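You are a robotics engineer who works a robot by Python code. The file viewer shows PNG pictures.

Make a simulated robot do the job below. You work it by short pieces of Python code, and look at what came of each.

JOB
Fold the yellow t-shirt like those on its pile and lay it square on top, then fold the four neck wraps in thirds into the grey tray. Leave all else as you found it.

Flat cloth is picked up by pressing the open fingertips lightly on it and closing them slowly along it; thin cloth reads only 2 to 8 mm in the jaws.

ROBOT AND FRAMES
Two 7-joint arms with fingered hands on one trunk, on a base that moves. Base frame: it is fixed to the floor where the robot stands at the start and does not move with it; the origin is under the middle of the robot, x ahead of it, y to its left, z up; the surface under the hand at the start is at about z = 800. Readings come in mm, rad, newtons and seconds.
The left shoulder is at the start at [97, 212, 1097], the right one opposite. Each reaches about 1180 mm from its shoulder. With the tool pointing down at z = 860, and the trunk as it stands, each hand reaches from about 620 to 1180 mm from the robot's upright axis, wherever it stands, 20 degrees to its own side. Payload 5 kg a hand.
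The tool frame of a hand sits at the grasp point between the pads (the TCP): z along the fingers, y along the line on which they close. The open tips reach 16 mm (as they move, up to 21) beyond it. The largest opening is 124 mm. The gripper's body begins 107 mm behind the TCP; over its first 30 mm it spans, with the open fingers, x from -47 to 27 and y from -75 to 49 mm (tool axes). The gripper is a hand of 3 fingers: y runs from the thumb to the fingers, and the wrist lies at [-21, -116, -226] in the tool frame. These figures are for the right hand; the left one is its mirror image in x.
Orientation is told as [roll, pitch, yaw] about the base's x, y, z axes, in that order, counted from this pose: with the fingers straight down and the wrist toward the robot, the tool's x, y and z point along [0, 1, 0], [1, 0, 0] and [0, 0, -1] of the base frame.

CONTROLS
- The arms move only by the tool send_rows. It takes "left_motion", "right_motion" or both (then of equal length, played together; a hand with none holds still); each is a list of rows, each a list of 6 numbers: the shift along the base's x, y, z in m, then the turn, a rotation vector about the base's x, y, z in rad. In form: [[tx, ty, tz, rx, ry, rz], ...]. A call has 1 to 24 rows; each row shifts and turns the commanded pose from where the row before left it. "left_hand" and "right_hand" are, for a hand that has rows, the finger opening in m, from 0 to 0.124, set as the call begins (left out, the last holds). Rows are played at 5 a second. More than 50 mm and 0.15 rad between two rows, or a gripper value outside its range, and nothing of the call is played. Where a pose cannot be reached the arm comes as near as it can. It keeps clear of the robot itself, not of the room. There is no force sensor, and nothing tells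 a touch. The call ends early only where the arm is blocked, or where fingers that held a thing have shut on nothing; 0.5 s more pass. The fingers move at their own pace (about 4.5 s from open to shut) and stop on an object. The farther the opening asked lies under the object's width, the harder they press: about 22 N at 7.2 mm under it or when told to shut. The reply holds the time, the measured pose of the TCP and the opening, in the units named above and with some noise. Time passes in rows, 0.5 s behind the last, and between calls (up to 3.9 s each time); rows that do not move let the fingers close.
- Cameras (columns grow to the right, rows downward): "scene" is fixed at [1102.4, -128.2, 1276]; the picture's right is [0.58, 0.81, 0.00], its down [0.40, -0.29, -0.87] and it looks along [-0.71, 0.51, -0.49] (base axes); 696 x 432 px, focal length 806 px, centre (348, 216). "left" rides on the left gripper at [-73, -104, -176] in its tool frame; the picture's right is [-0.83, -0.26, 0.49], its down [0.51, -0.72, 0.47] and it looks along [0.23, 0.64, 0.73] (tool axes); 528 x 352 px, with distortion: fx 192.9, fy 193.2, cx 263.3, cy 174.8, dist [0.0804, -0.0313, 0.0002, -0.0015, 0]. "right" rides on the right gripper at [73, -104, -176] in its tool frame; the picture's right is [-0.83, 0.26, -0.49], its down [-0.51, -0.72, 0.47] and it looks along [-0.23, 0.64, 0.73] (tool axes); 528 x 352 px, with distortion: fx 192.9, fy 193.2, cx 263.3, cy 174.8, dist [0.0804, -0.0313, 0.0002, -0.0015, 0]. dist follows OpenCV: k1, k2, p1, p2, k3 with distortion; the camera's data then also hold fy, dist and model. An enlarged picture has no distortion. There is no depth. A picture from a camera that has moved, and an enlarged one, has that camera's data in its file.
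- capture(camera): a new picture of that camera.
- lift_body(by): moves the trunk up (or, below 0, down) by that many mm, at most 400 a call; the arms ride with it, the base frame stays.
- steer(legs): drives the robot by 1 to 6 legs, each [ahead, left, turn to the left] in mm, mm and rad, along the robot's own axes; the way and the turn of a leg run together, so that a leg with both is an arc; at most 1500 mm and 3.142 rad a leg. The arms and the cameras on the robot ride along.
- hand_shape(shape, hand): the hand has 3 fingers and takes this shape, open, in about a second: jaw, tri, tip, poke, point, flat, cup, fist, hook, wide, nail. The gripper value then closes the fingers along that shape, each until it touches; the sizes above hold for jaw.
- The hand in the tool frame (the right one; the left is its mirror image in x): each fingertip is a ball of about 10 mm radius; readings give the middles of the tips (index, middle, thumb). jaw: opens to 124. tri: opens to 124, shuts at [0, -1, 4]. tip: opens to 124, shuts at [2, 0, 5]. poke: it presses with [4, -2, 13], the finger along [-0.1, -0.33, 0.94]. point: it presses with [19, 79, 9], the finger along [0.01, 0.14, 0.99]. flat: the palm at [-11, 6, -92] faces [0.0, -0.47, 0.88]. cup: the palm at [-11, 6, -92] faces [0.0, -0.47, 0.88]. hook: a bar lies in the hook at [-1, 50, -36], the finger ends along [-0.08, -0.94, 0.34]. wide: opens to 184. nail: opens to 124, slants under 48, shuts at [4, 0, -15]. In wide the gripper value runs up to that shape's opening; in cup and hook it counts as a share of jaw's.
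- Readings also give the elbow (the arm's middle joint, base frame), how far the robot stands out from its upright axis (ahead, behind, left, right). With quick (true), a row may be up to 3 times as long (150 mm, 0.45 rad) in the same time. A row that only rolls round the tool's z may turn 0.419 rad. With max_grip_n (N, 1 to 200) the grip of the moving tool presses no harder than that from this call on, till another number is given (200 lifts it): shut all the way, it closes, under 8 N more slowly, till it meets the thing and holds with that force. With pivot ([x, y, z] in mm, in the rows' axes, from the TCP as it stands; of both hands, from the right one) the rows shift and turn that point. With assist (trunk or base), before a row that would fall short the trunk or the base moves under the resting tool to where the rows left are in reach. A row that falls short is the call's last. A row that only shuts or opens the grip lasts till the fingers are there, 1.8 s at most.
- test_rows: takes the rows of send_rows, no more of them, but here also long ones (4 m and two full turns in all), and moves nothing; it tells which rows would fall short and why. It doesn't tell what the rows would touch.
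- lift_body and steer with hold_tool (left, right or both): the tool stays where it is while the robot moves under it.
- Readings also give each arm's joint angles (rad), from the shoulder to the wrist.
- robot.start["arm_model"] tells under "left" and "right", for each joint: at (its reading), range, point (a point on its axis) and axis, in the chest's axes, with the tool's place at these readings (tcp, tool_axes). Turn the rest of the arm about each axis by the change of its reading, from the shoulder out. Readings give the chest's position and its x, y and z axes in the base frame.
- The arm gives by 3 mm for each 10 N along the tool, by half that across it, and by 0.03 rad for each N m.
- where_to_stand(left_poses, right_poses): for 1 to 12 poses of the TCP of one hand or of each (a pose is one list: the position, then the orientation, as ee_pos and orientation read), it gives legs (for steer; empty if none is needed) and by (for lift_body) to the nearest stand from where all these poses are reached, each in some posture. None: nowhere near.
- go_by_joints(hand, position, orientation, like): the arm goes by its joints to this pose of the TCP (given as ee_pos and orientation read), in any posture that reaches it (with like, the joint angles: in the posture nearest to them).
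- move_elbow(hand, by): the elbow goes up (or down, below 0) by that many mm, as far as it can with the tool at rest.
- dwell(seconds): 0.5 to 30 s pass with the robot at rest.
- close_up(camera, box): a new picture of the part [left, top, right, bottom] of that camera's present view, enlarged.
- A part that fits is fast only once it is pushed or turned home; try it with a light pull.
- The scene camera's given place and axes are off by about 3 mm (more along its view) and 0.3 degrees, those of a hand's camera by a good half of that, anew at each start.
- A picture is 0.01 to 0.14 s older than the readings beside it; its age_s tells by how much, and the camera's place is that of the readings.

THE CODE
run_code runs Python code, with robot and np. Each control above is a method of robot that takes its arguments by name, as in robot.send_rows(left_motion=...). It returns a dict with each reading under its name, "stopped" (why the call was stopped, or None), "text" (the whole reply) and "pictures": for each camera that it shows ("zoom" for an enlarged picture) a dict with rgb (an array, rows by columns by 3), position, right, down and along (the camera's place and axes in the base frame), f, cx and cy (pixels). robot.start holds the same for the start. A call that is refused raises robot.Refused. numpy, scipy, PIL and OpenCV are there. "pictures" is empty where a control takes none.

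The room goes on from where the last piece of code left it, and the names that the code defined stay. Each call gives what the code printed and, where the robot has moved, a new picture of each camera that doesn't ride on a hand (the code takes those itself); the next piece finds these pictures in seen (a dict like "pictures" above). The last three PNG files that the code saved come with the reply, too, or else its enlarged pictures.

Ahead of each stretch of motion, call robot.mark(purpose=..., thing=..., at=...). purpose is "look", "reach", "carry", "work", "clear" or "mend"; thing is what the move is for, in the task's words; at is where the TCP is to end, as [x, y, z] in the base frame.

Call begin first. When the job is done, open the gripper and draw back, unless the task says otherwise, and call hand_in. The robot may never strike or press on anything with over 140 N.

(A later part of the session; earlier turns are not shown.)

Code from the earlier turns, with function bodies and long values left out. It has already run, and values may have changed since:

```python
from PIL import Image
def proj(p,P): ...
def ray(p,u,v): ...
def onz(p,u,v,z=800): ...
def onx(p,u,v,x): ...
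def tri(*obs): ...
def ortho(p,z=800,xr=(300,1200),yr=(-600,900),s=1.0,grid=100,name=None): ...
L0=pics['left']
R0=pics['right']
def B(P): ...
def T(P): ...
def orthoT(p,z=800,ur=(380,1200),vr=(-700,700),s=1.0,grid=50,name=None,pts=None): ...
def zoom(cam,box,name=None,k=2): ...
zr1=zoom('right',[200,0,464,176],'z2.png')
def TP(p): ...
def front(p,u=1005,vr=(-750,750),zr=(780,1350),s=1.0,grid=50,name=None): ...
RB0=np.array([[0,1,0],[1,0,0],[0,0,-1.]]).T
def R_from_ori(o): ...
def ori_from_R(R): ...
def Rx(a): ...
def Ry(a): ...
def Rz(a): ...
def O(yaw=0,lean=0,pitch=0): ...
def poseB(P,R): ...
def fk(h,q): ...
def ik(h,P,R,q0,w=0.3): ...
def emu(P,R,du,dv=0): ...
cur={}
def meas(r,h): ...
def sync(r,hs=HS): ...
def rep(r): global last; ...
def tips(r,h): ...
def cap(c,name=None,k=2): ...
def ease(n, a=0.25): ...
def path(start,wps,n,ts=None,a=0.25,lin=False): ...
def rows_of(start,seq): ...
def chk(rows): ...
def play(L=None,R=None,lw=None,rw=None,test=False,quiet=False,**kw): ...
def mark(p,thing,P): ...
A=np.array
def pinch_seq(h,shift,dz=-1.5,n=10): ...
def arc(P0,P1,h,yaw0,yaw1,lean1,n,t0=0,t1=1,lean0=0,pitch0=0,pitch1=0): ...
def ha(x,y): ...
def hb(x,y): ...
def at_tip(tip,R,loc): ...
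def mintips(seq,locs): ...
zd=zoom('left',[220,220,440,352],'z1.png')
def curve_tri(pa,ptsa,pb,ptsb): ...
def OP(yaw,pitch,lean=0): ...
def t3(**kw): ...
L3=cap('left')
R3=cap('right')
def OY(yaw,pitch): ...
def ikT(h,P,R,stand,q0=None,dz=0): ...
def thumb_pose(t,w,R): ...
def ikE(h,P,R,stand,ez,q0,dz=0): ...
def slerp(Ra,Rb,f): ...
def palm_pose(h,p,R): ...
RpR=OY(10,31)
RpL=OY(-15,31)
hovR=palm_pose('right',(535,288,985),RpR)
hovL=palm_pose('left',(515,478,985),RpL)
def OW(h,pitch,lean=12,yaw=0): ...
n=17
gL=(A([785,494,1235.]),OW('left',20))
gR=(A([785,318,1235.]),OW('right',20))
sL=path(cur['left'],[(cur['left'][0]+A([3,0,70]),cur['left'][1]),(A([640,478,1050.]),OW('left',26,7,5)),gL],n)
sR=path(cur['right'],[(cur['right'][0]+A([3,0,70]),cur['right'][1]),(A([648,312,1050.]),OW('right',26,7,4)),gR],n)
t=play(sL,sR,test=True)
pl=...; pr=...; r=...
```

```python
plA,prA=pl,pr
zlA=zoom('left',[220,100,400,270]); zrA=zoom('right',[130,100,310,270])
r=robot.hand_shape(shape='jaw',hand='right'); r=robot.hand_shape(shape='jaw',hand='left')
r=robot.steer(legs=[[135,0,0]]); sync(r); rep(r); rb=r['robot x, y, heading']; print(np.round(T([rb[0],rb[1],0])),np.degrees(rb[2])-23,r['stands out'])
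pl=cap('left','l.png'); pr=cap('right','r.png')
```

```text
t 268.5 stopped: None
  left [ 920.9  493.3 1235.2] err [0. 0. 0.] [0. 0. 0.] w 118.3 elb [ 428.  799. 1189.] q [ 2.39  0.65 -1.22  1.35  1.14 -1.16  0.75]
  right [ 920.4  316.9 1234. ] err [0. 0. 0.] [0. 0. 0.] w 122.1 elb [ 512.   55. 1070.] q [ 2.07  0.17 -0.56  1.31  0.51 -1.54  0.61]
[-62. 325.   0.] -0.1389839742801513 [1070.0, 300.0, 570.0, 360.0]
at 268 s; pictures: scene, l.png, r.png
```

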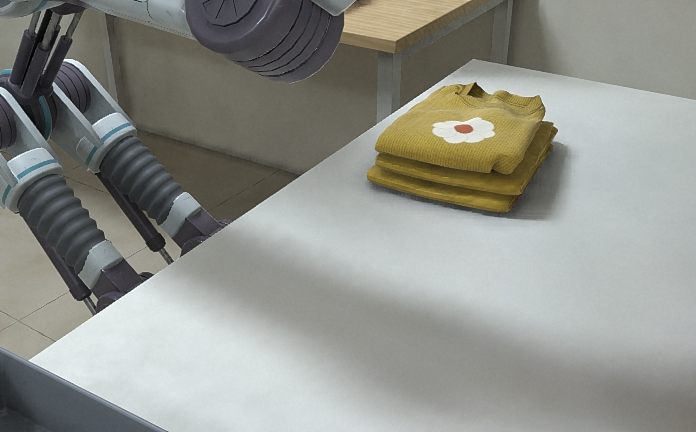

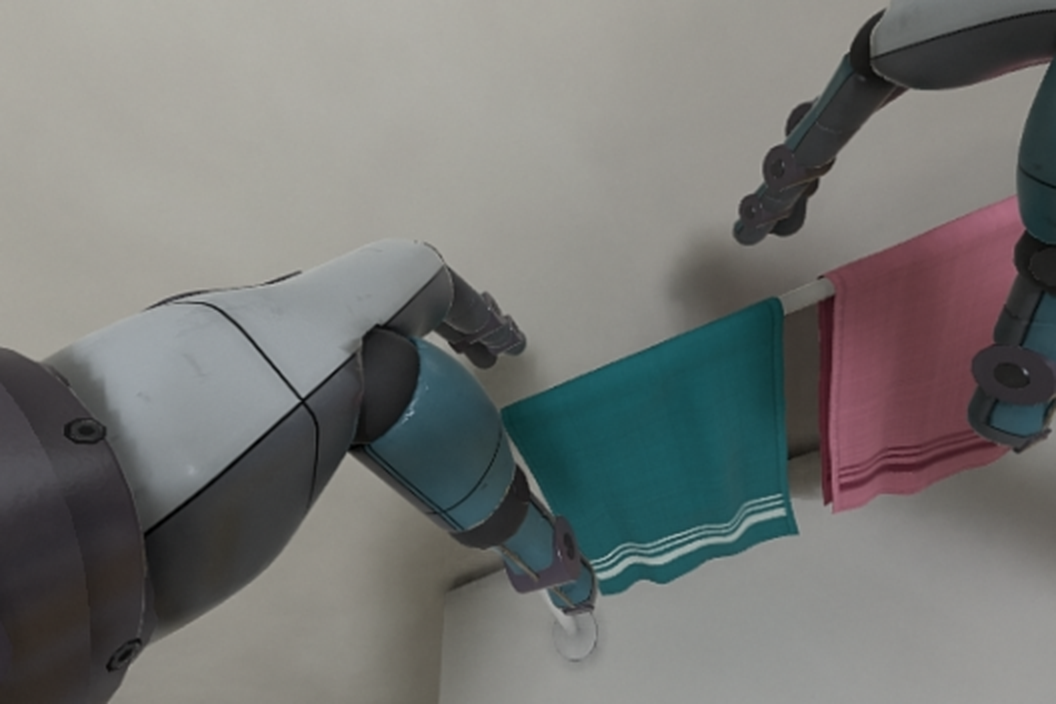

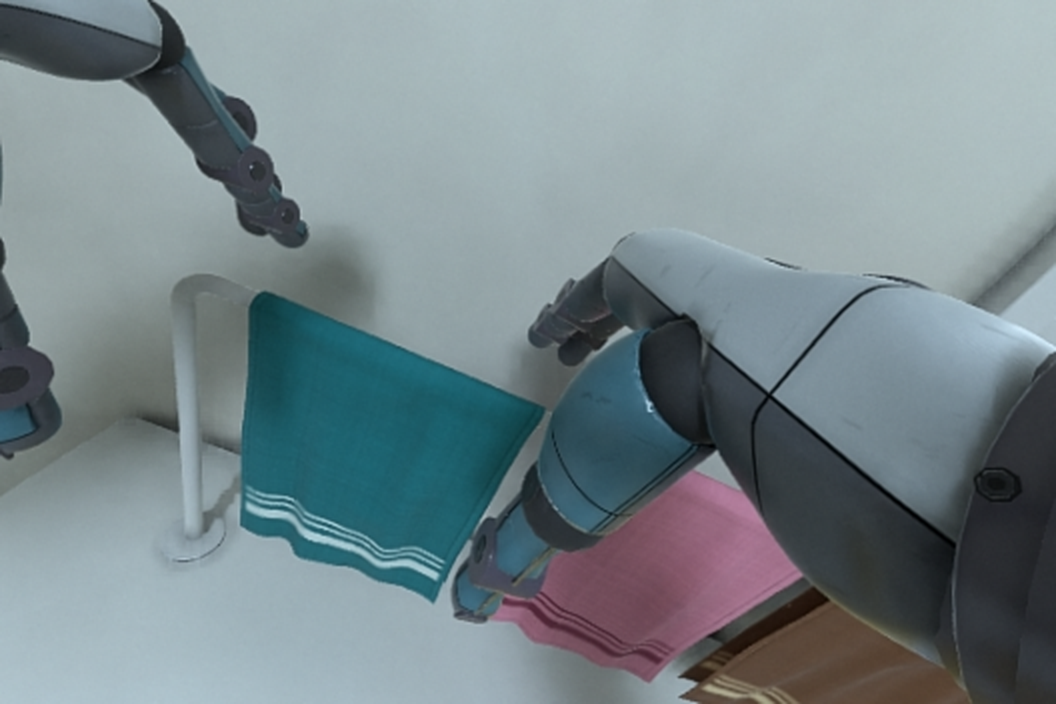

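```python
zl=zoom('left',[240,125,450,305],'zl.png'); zr=zoom('right',[80,125,290,305],'zr.png')
Image.fromarray(np.vstack([zlA['rgb'],zrA['rgb']])).resize((1056,1408),Image.LANCZOS).save('a.png'); print(zlA['rgb'].shape,zl['rgb'].shape)
```

```text
(354, 528, 3) (354, 528, 3)
at 268 s; pictures: zl.png, zr.png, a.png
```

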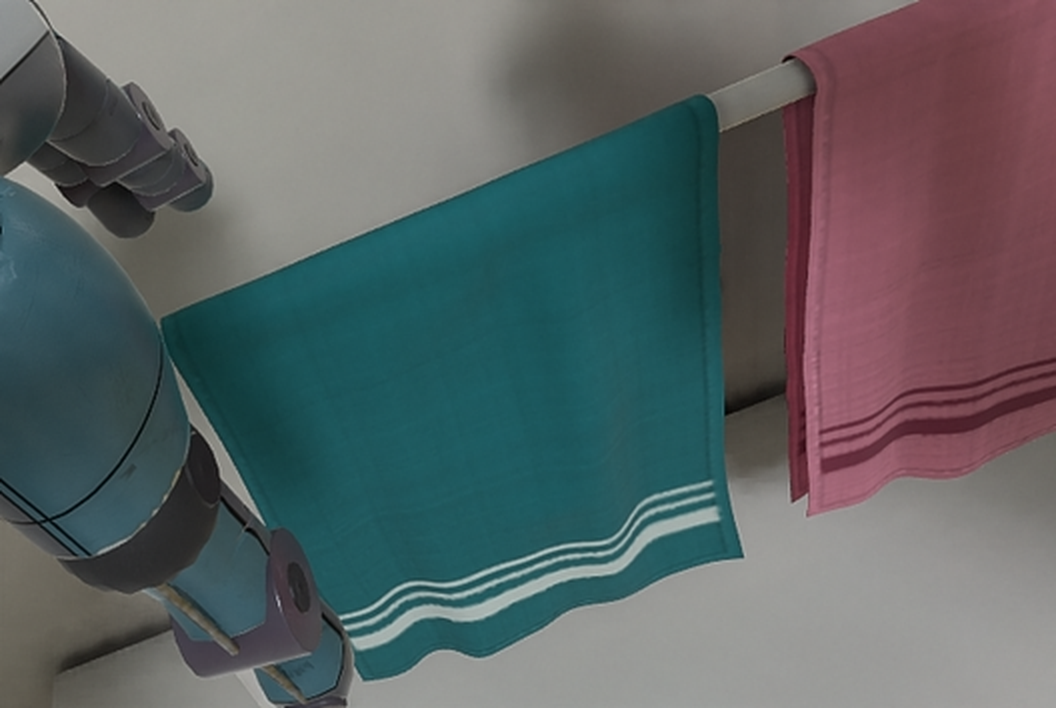

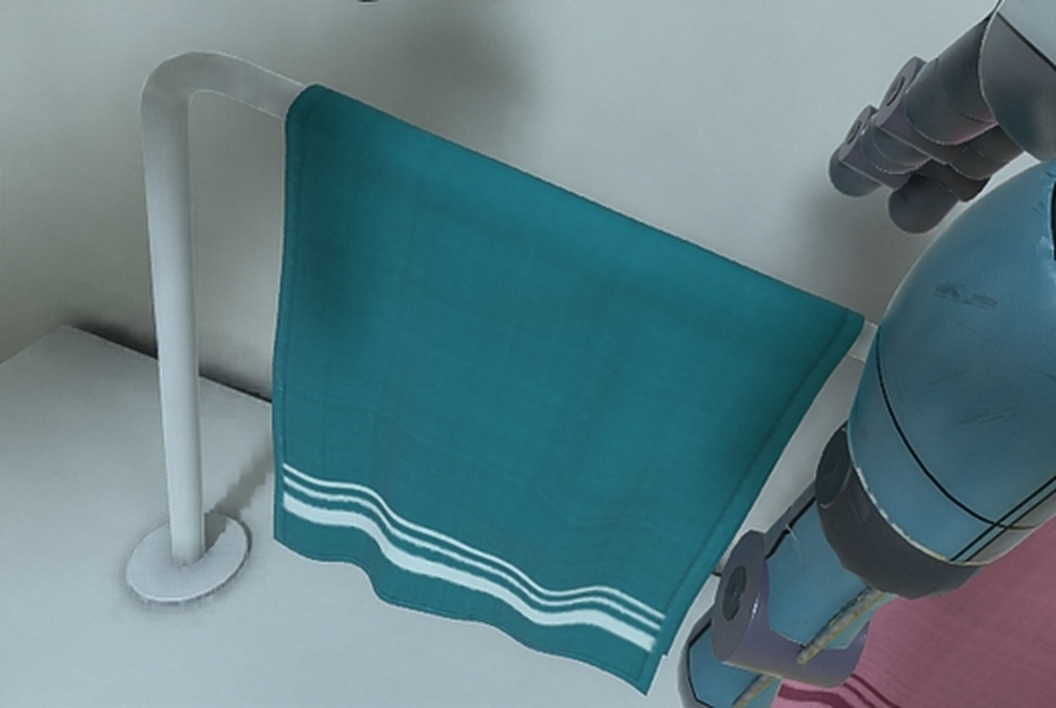

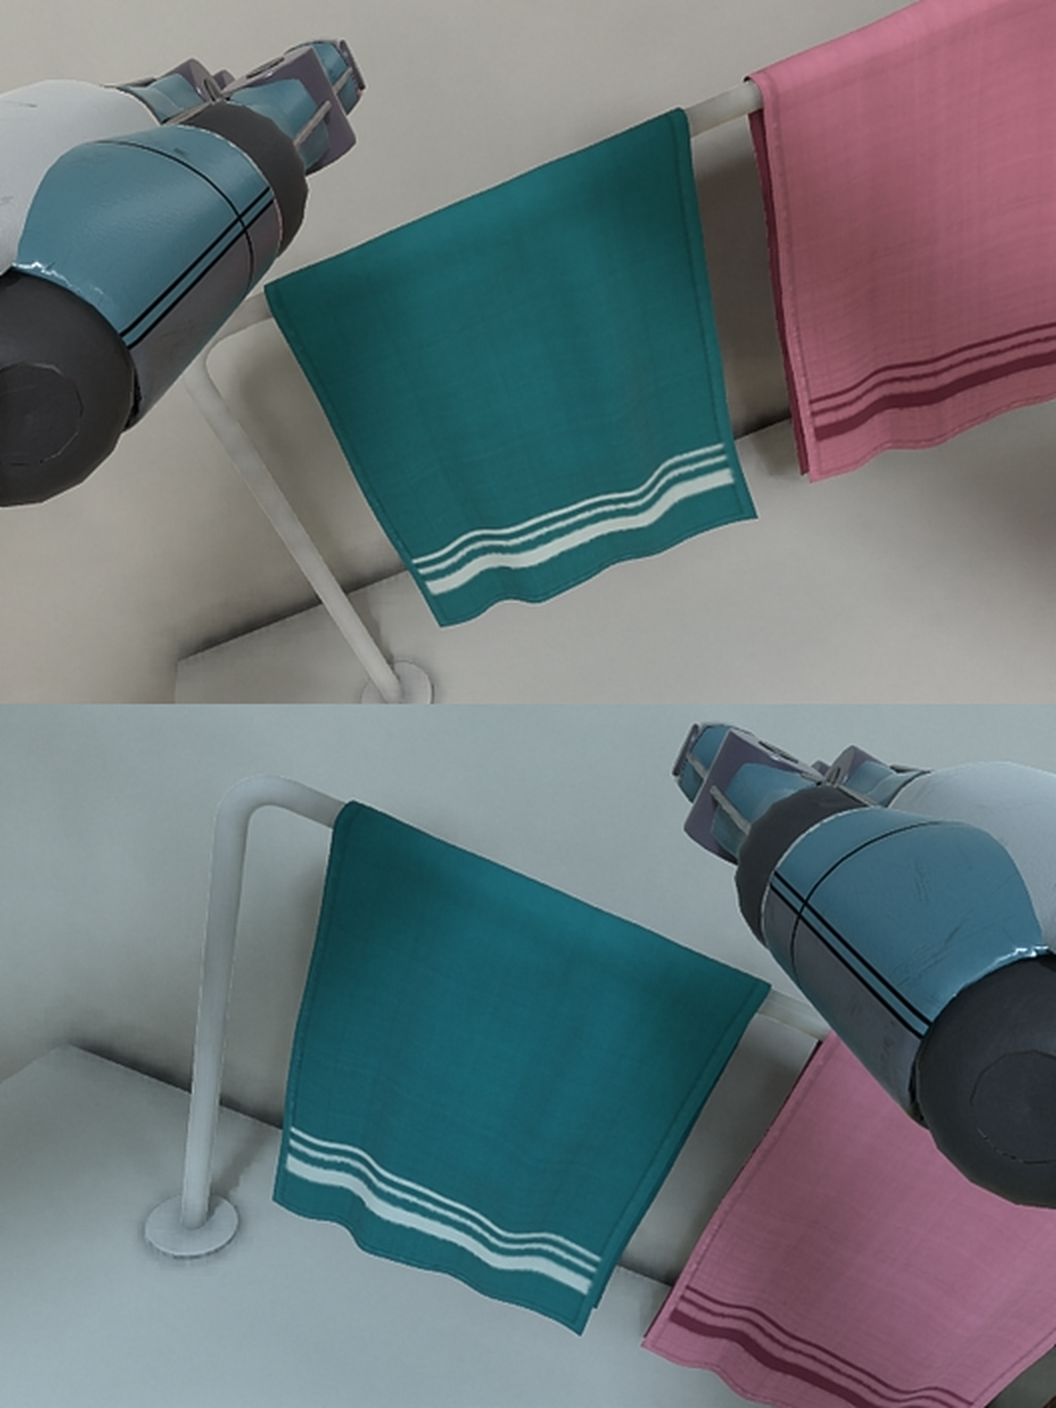

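```python
import os,glob
print(sorted(glob.glob('*.png')),os.getcwd())
pics={k:v for k,v in globals().items() if isinstance(v,dict) and 'rgb' in v}
for k,v in pics.items(): print(k,v['rgb'].shape,np.round(T(v['position'])),np.round(T(v['along']),2),round(v['f']))
print(robot.start['pictures'].keys())
```

```text
['a.png', 'f.png', 'l.png', 'left0.png', 'o.png', 'o1.png', 'o2.png', 'o3.png', 'o_left.png', 'o_right.png', 'o_scene.png', 'r.png', 'right0.png', 's.png', 'scene0.png', 'z1.png', 'z2.png', 'z3.png', 'zl.png', 'zl0.png', 'zl2.png', 'zp.png', 'zr.png', 'zr0.png', 'zr2.png', 'zs.png', 'zs2.png'] /workdir/runs/start0
p (352, 528, 3) [ 363. -117.  995.] [ 0.23  0.64 -0.73] 193
zp (432, 696, 3) [ 965. -549. 1276.] [-0.45  0.74 -0.49] 1741
zp2 (432, 696, 3) [ 965. -549. 1276.] [-0.45  0.74 -0.49] 4975
zp3 (432, 696, 3) [ 965. -549. 1276.] [-0.45  0.74 -0.49] 4353
S (432, 696, 3) [ 965. -549. 1276.] [-0.45  0.74 -0.49] 806
L0 (352, 528, 3) [ 562.  204. 1101.] [ 0.68 -0.04 -0.73] 193
R0 (352, 528, 3) [ 587. -167. 1190.] [ 0.5  -0.46 -0.74] 193
zl1 (354, 528, 3) [ 562.  204. 1101.] [ 0.68 -0.04 -0.73] 383
zr1 (354, 528, 3) [ 587. -167. 1190.] [ 0.5  -0.46 -0.74] 398
zr2 (354, 528, 3) [333. 567. 879.] [ 0.88 -0.48  0.09] 813
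S1 (432, 696, 3) [ 965. -549. 1276.] [-0.45  0.74 -0.49] 806
zs (432, 696, 3) [ 965. -549. 1276.] [-0.45  0.74 -0.49] 1935
zl (354, 528, 3) [ 757.  460. 1375.] [ 0.86  0.07 -0.5 ] 389
L2 (352, 528, 3) [ 742.  118. 1010.] [ 0.46  0.51 -0.73] 193
R2 (352, 528, 3) [ 391.  230. 1012.] [ 0.64 -0.23 -0.73] 193
L3 (352, 528, 3) [ 256.  190. 1009.] [ 0.78 -0.5  -0.38] 193
R3 (352, 528, 3) [ 232. -172. 1023.] [ 0.89  0.06 -0.45] 193
S3 (432, 696, 3) [ 965. -549. 1276.] [-0.45  0.74 -0.49] 806
zr (354, 528, 3) [ 758.  352. 1375.] [ 0.86 -0.08 -0.5 ] 389
za (432, 696, 3) [ 965. -549. 1276.] [-0.45  0.74 -0.49] 3869
zb (354, 528, 3) [ 394. -153. 1107.] [ 0.64  0.35 -0.68] 782
zc (432, 696, 3) [ 965. -549. 1276.] [-0.45  0.74 -0.49] 1896
zd (354, 528, 3) [ 761.  -37. 1019.] [ 0.48 -0.65 -0.59] 479
L3c (352, 528, 3) [ 671. -188. 1068.] [ 0.68  0.39 -0.62] 193
zl2 (354, 528, 3) [493. 676. 969.] [ 0.6  -0.78 -0.18] 433
zs2 (432, 696, 3) [ 965. -549. 1276.] [-0.45  0.74 -0.49] 3666
ps (432, 696, 3) [ 965. -549. 1276.] [-0.45  0.74 -0.49] 806
pl (352, 528, 3) [ 757.  460. 1375.] [ 0.86  0.07 -0.5 ] 193
pr (352, 528, 3) [ 758.  352. 1375.] [ 0.86 -0.08 -0.5 ] 193
zr0 (354, 528, 3) [ 304. -275.  887.] [ 0.36  0.93 -0.05] 352
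plA (352, 528, 3) [ 622.  461. 1374.] [ 0.86  0.07 -0.5 ] 193
prA (352, 528, 3) [ 623.  353. 1376.] [ 0.86 -0.07 -0.51] 193
zlA (354, 528, 3) [ 622.  461. 1374.] [ 0.86  0.07 -0.5 ] 409
zrA (354, 528, 3) [ 623.  353. 1376.] [ 0.86 -0.07 -0.51] 409
dict_keys(['scene', 'right', 'left'])
at 268 s; pictures: none, as the robot has not moved
```

View /workdir/runs/start0/right0.png

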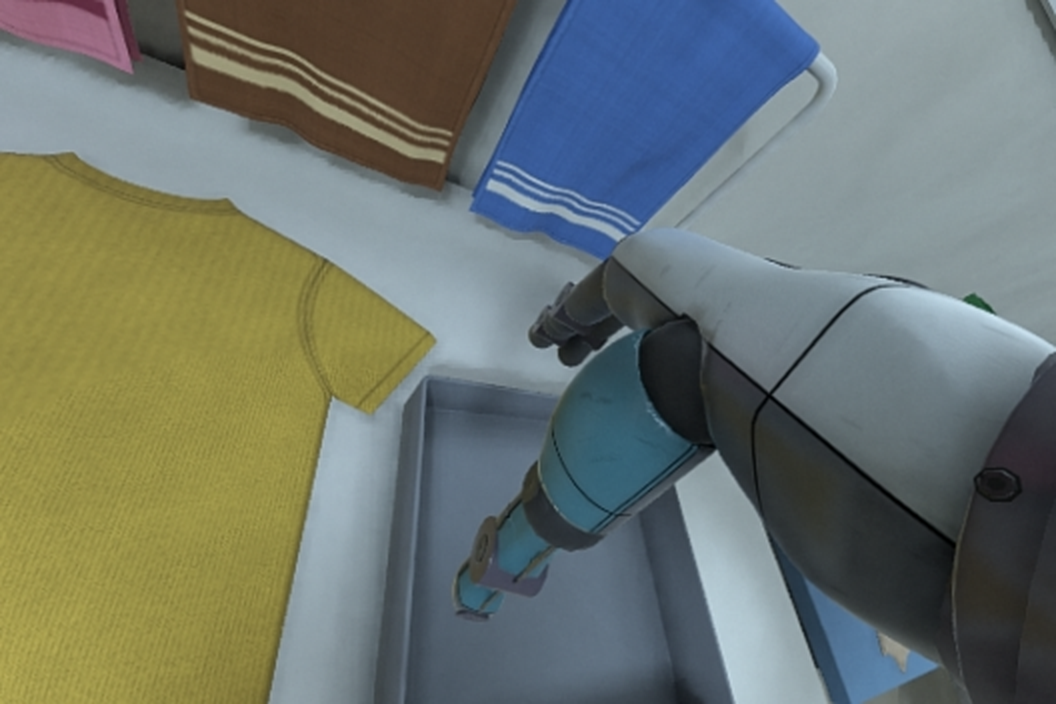

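View /workdir/runs/start0/left0.png

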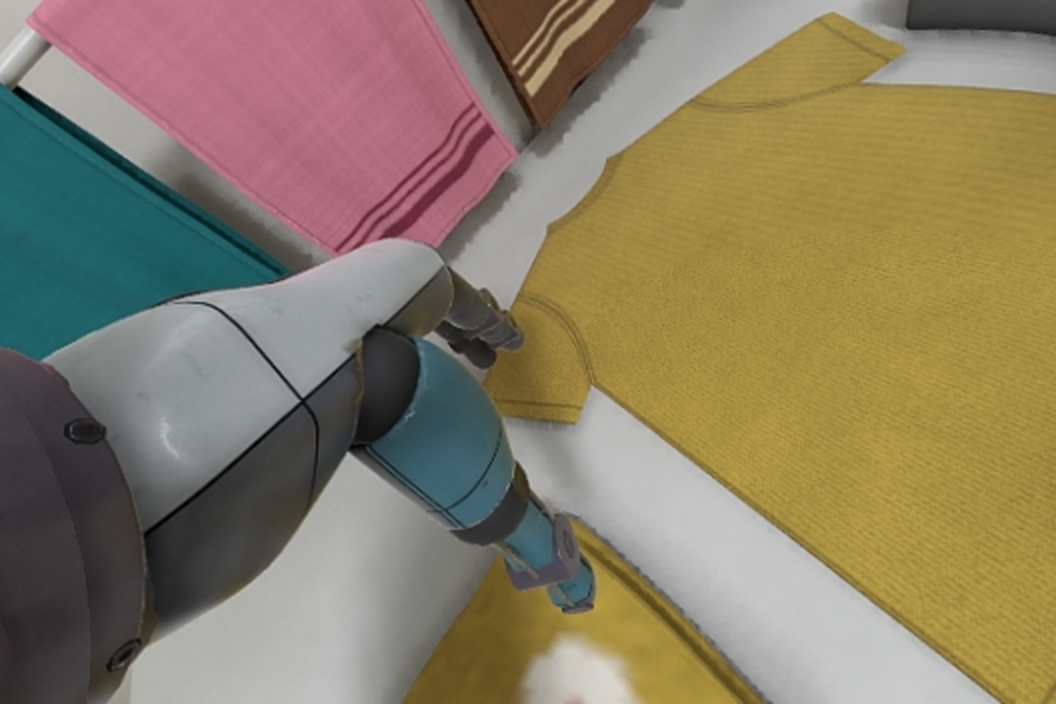

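```python
ims=[R0['rgb'],L0['rgb'],zd['rgb'][:352],L3['rgb'],R3['rgb'],zr1['rgb'][:352]]
Image.fromarray(np.vstack([np.hstack(ims[0:2]),np.hstack(ims[2:4]),np.hstack(ims[4:6])])).resize((1584,1584),Image.LANCZOS).save('a.png')
for k in ['left','right']: print(np.round(T(robot.start['pictures'][k]['position'])))
```

```text
[ 562.  204. 1101.]
[ 587. -167. 1190.]
at 268 s; pictures: a.png
```

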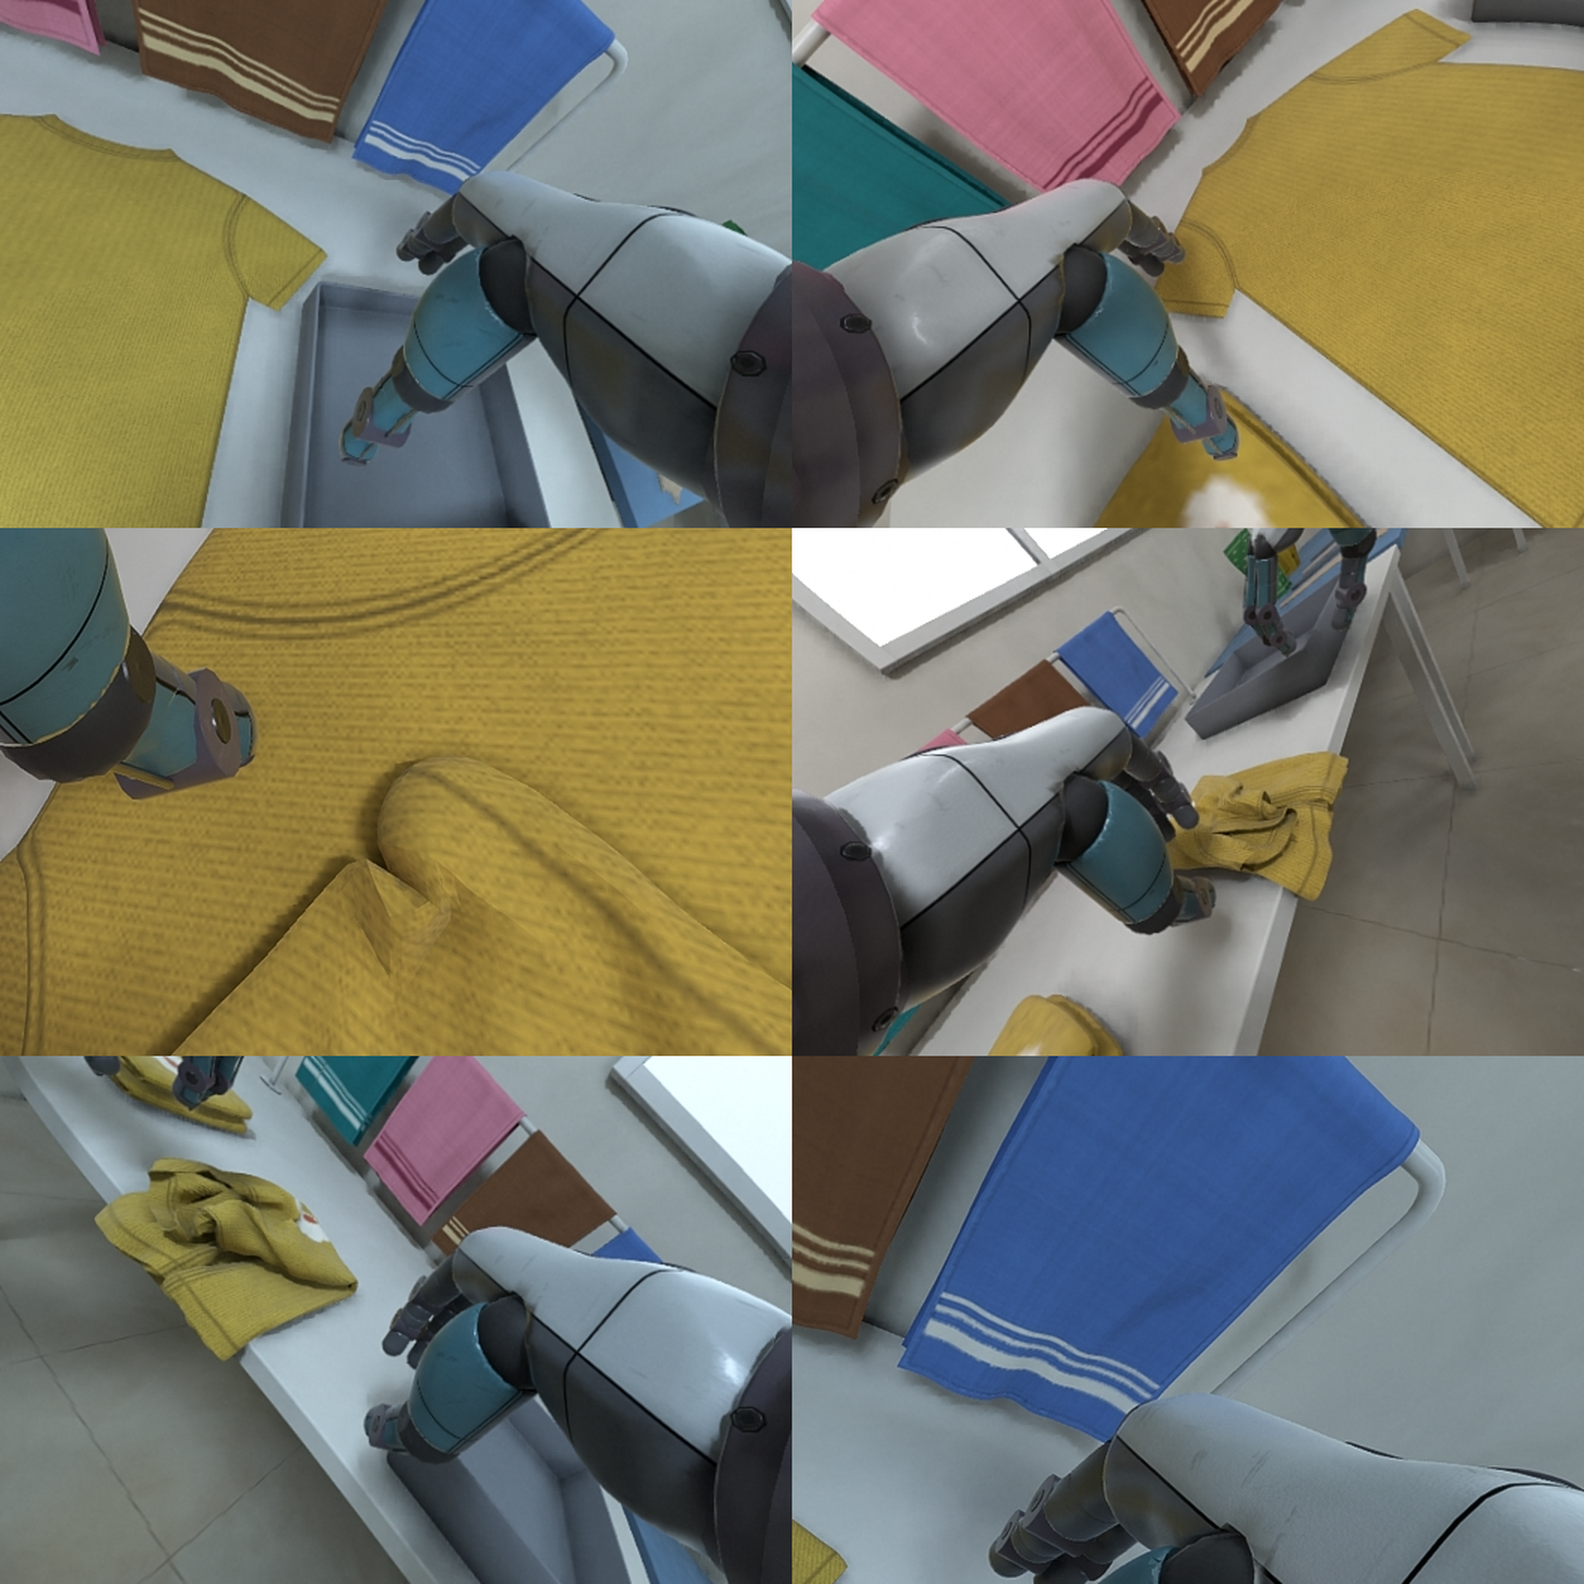

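```python
a=Image.fromarray(L3['rgb'][0:130,260:450]).resize((1330,910),Image.BICUBIC); a.save('a.png')
b=Image.fromarray(R0['rgb'][250:352,370:528]).resize((1106,714),Image.BICUBIC); b.save('b.png')
print([f for f in glob.glob('../*')],[f for f in glob.glob('*') if not f.endswith('.png')])
```

```text
['../start0'] ['now.json', 'printed.txt', 'pics']
at 268 s; pictures: a.png, b.png
```

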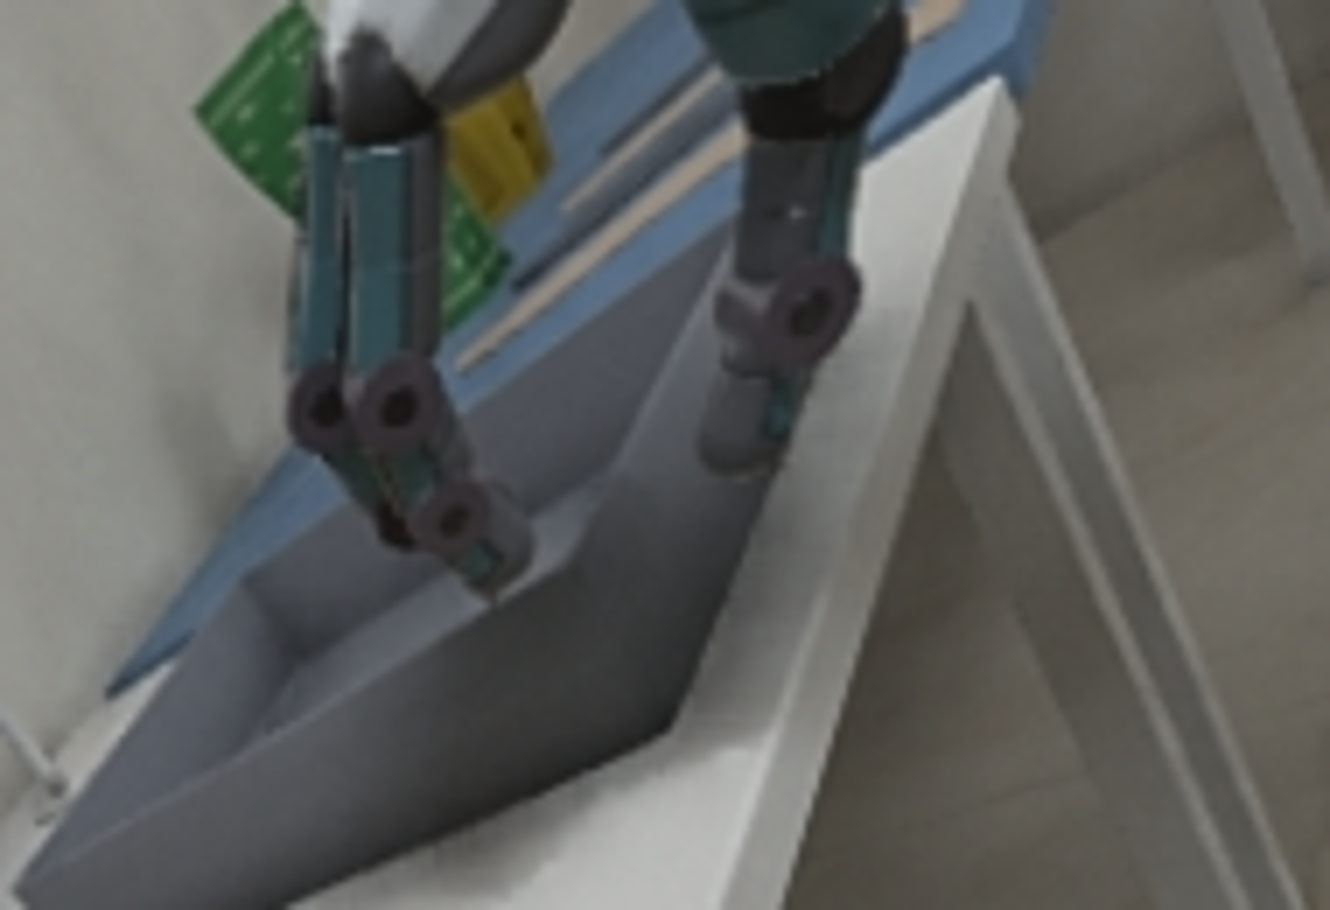

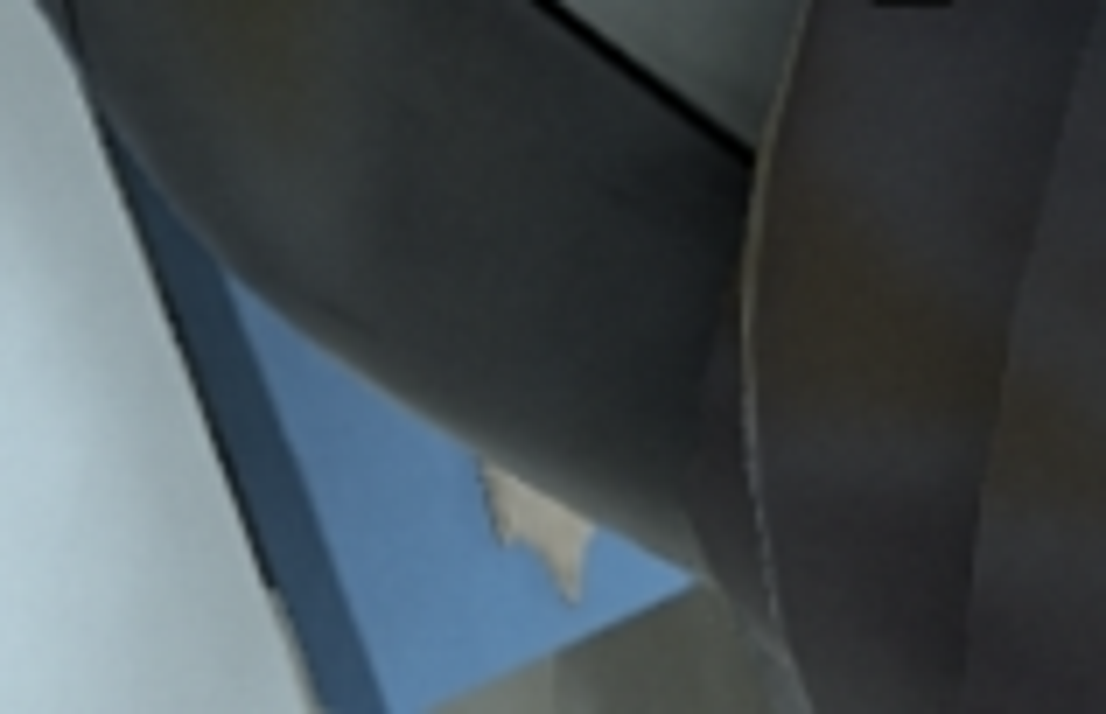

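```python
n=15
sL=path(cur['left'],[(A([680,430,1240.]),OY(-60,35))],n)
sR=path(cur['right'],[(A([720,240,1150.]),OY(5,28)),(A([560,120,1010.]),OY(10,35))],n)
t=play(sL,sR,test=True)
if 'every row is in reach' in t['text']:
    mark('look','the four neck wraps',sL[-1][0])
    r=play(sL,sR,lw=50,rw=50)
    pl=cap('left','l.png')
```

```text
{'left': (np.float64(20.3), np.float64(0.081)), 'right': (np.float64(39.2), np.float64(0.04))}
right hand would fall short: row 13, 14, 15 (row 13: joint 4 at its end (1 is at the shoulder); short by 33.0 mm and 0.017 rad; the last pose is in reach with the trunk moved by 150.0 mm; with assist the robot looks for a place from which the rows are in reach)
left fingertips at the last pose, as now bent (base frame): [[500.0, 620.0, 1274.0], [516.0, 637.0, 1276.0], [412.0, 697.0, 1196.0]]
right fingertips at the last pose, as now bent (base frame): [[515.0, 370.0, 1047.0], [529.0, 349.0, 1047.0], [419.0, 298.0, 966.0]]
at 268 s; pictures: scene
```

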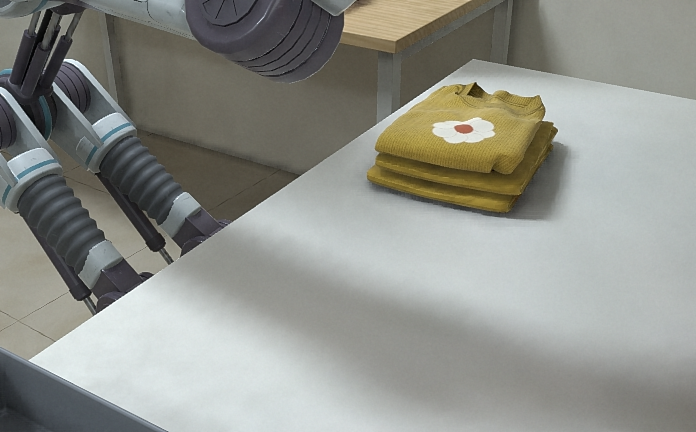

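```python
n=15
sL=path(cur['left'],[(A([700,430,1290.]),OY(-60,30))],n)
sR=path(cur['right'],[(A([770,240,1150.]),OY(5,30)),(A([665,130,1010.]),OY(10,40))],n)
t=play(sL,sR,test=True)
if 'every row is in reach' in t['text']:
    mark('look','the four neck wraps',sL[-1][0])
    r=play(sL,sR,lw=50,rw=50)
    pl=cap('left','l.png')
```

```text
{'left': (np.float64(19.2), np.float64(0.08)), 'right': (np.float64(32.9), np.float64(0.044))}
every row is in reach
left fingertips at the last pose, as now bent (base frame): [[521.0, 626.0, 1320.0], [537.0, 643.0, 1321.0], [427.0, 707.0, 1252.0]]
right fingertips at the last pose, as now bent (base frame): [[604.0, 418.0, 1052.0], [619.0, 398.0, 1052.0], [515.0, 351.0, 961.0]]
t 271.9 stopped: None
  left [ 700.   429.9 1289.5] err [ 0.  -0.1 -0.5] [ 0.   0.1 -0.1] w 49.5 elb [ 379.  871. 1143.] q [ 2.26  0.83 -0.92  1.68  1.86 -1.1  -0.12]
  right [ 665.3  130.  1009.5] err [ 0.3 -0.  -0.5] [-0.1 -0.   0. ] w 49.6 elb [ 249. -239.  852.] q [ 1.23  0.86 -0.39  2.4   0.4  -1.24  0.76]
at 272 s; pictures: scene, l.png
```

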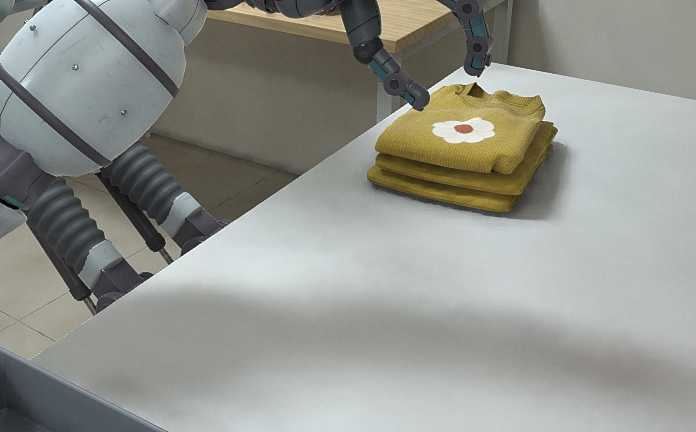

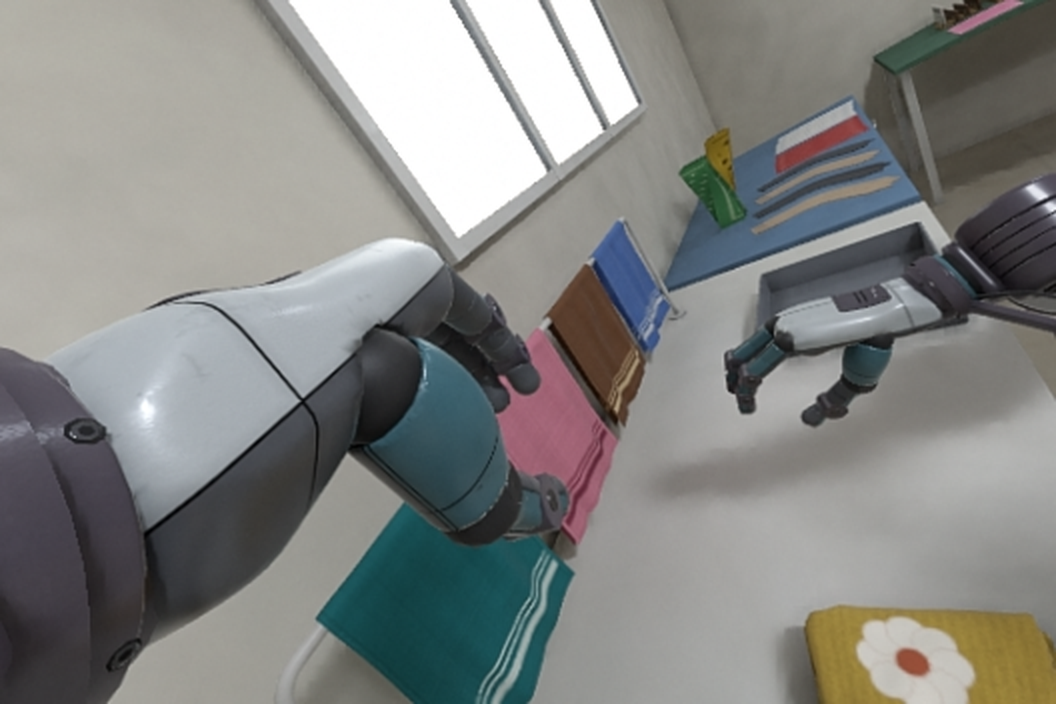

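```python
zb1=zoom('left',[325,35,475,150],'z1.png'); zb2=zoom('left',[370,40,460,122],'z2.png'); zb3=zoom('left',[420,0,528,70],'z3.png'); plB=pl
```

```text
at 272 s; pictures: z1.png, z2.png, z3.png
```

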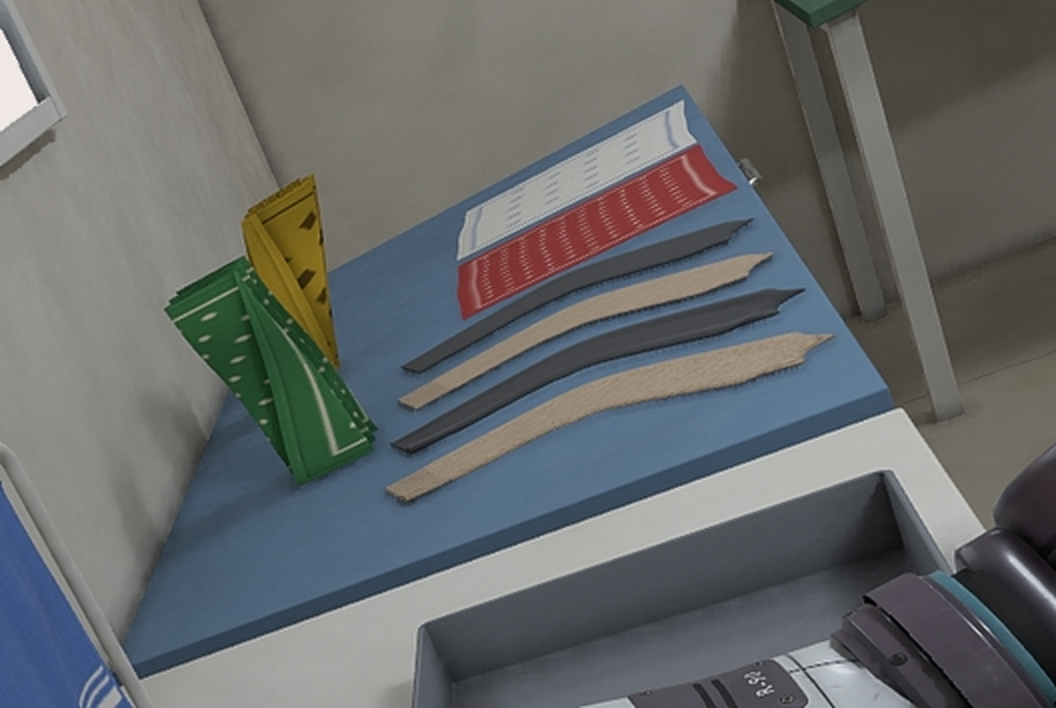

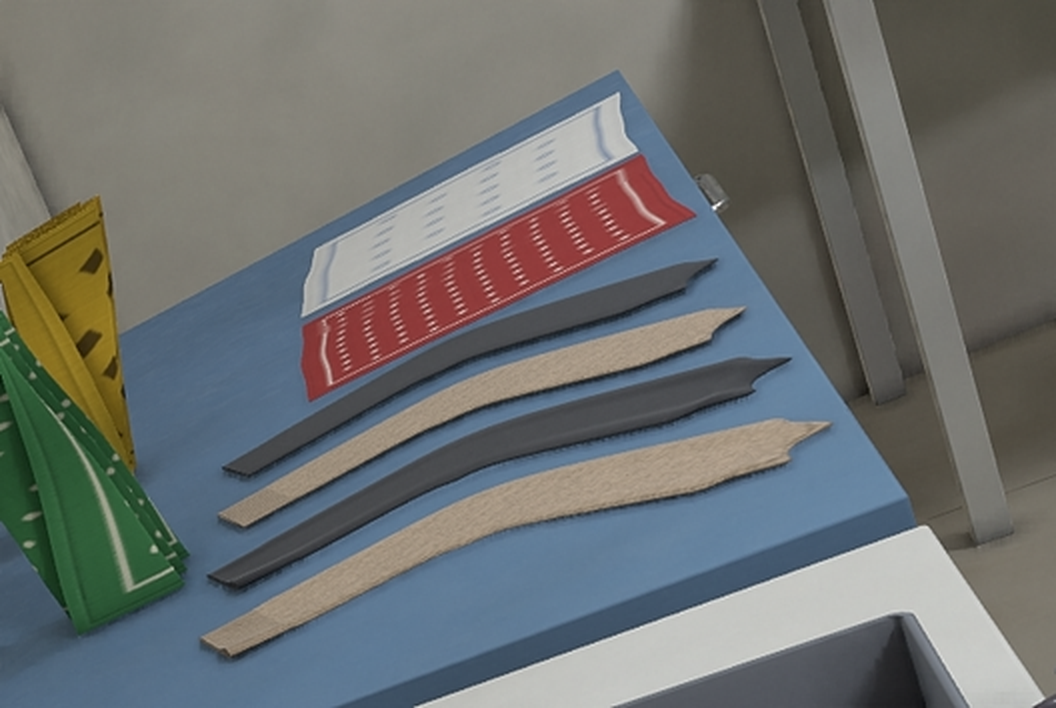

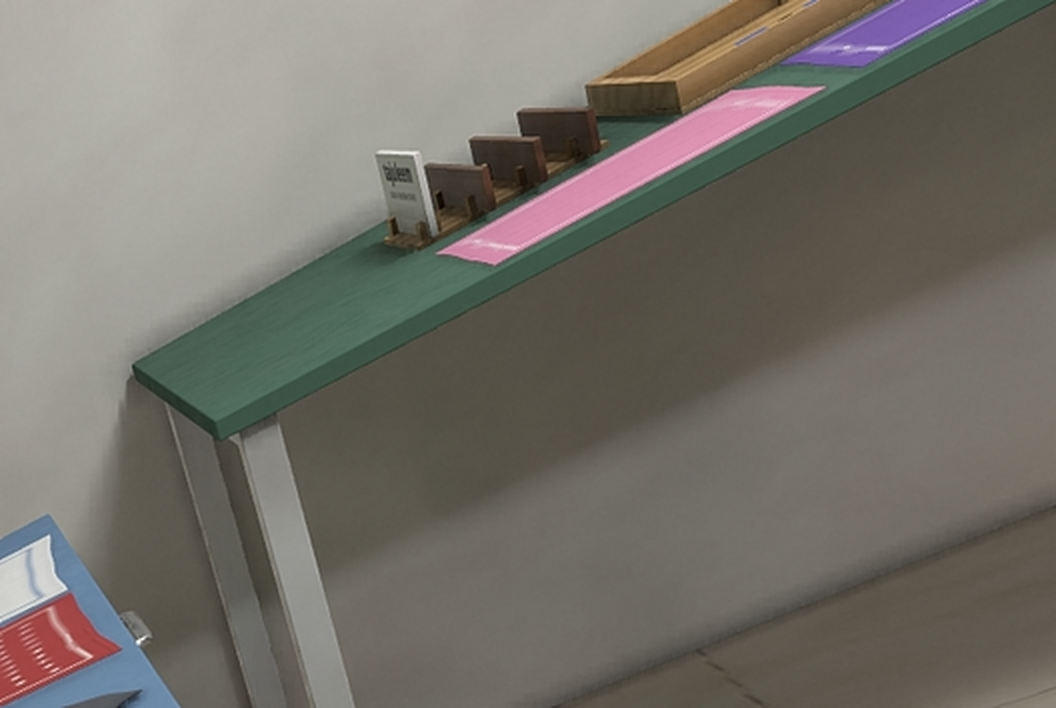

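```python
z1=zoom('left',[130,280,200,340],'z1.png'); z2=zoom('left',[230,260,310,335],'z2.png'); z3=zoom('left',[372,75,452,125],'z3.png')
```

```text
at 272 s; pictures: z1.png, z2.png, z3.png
```

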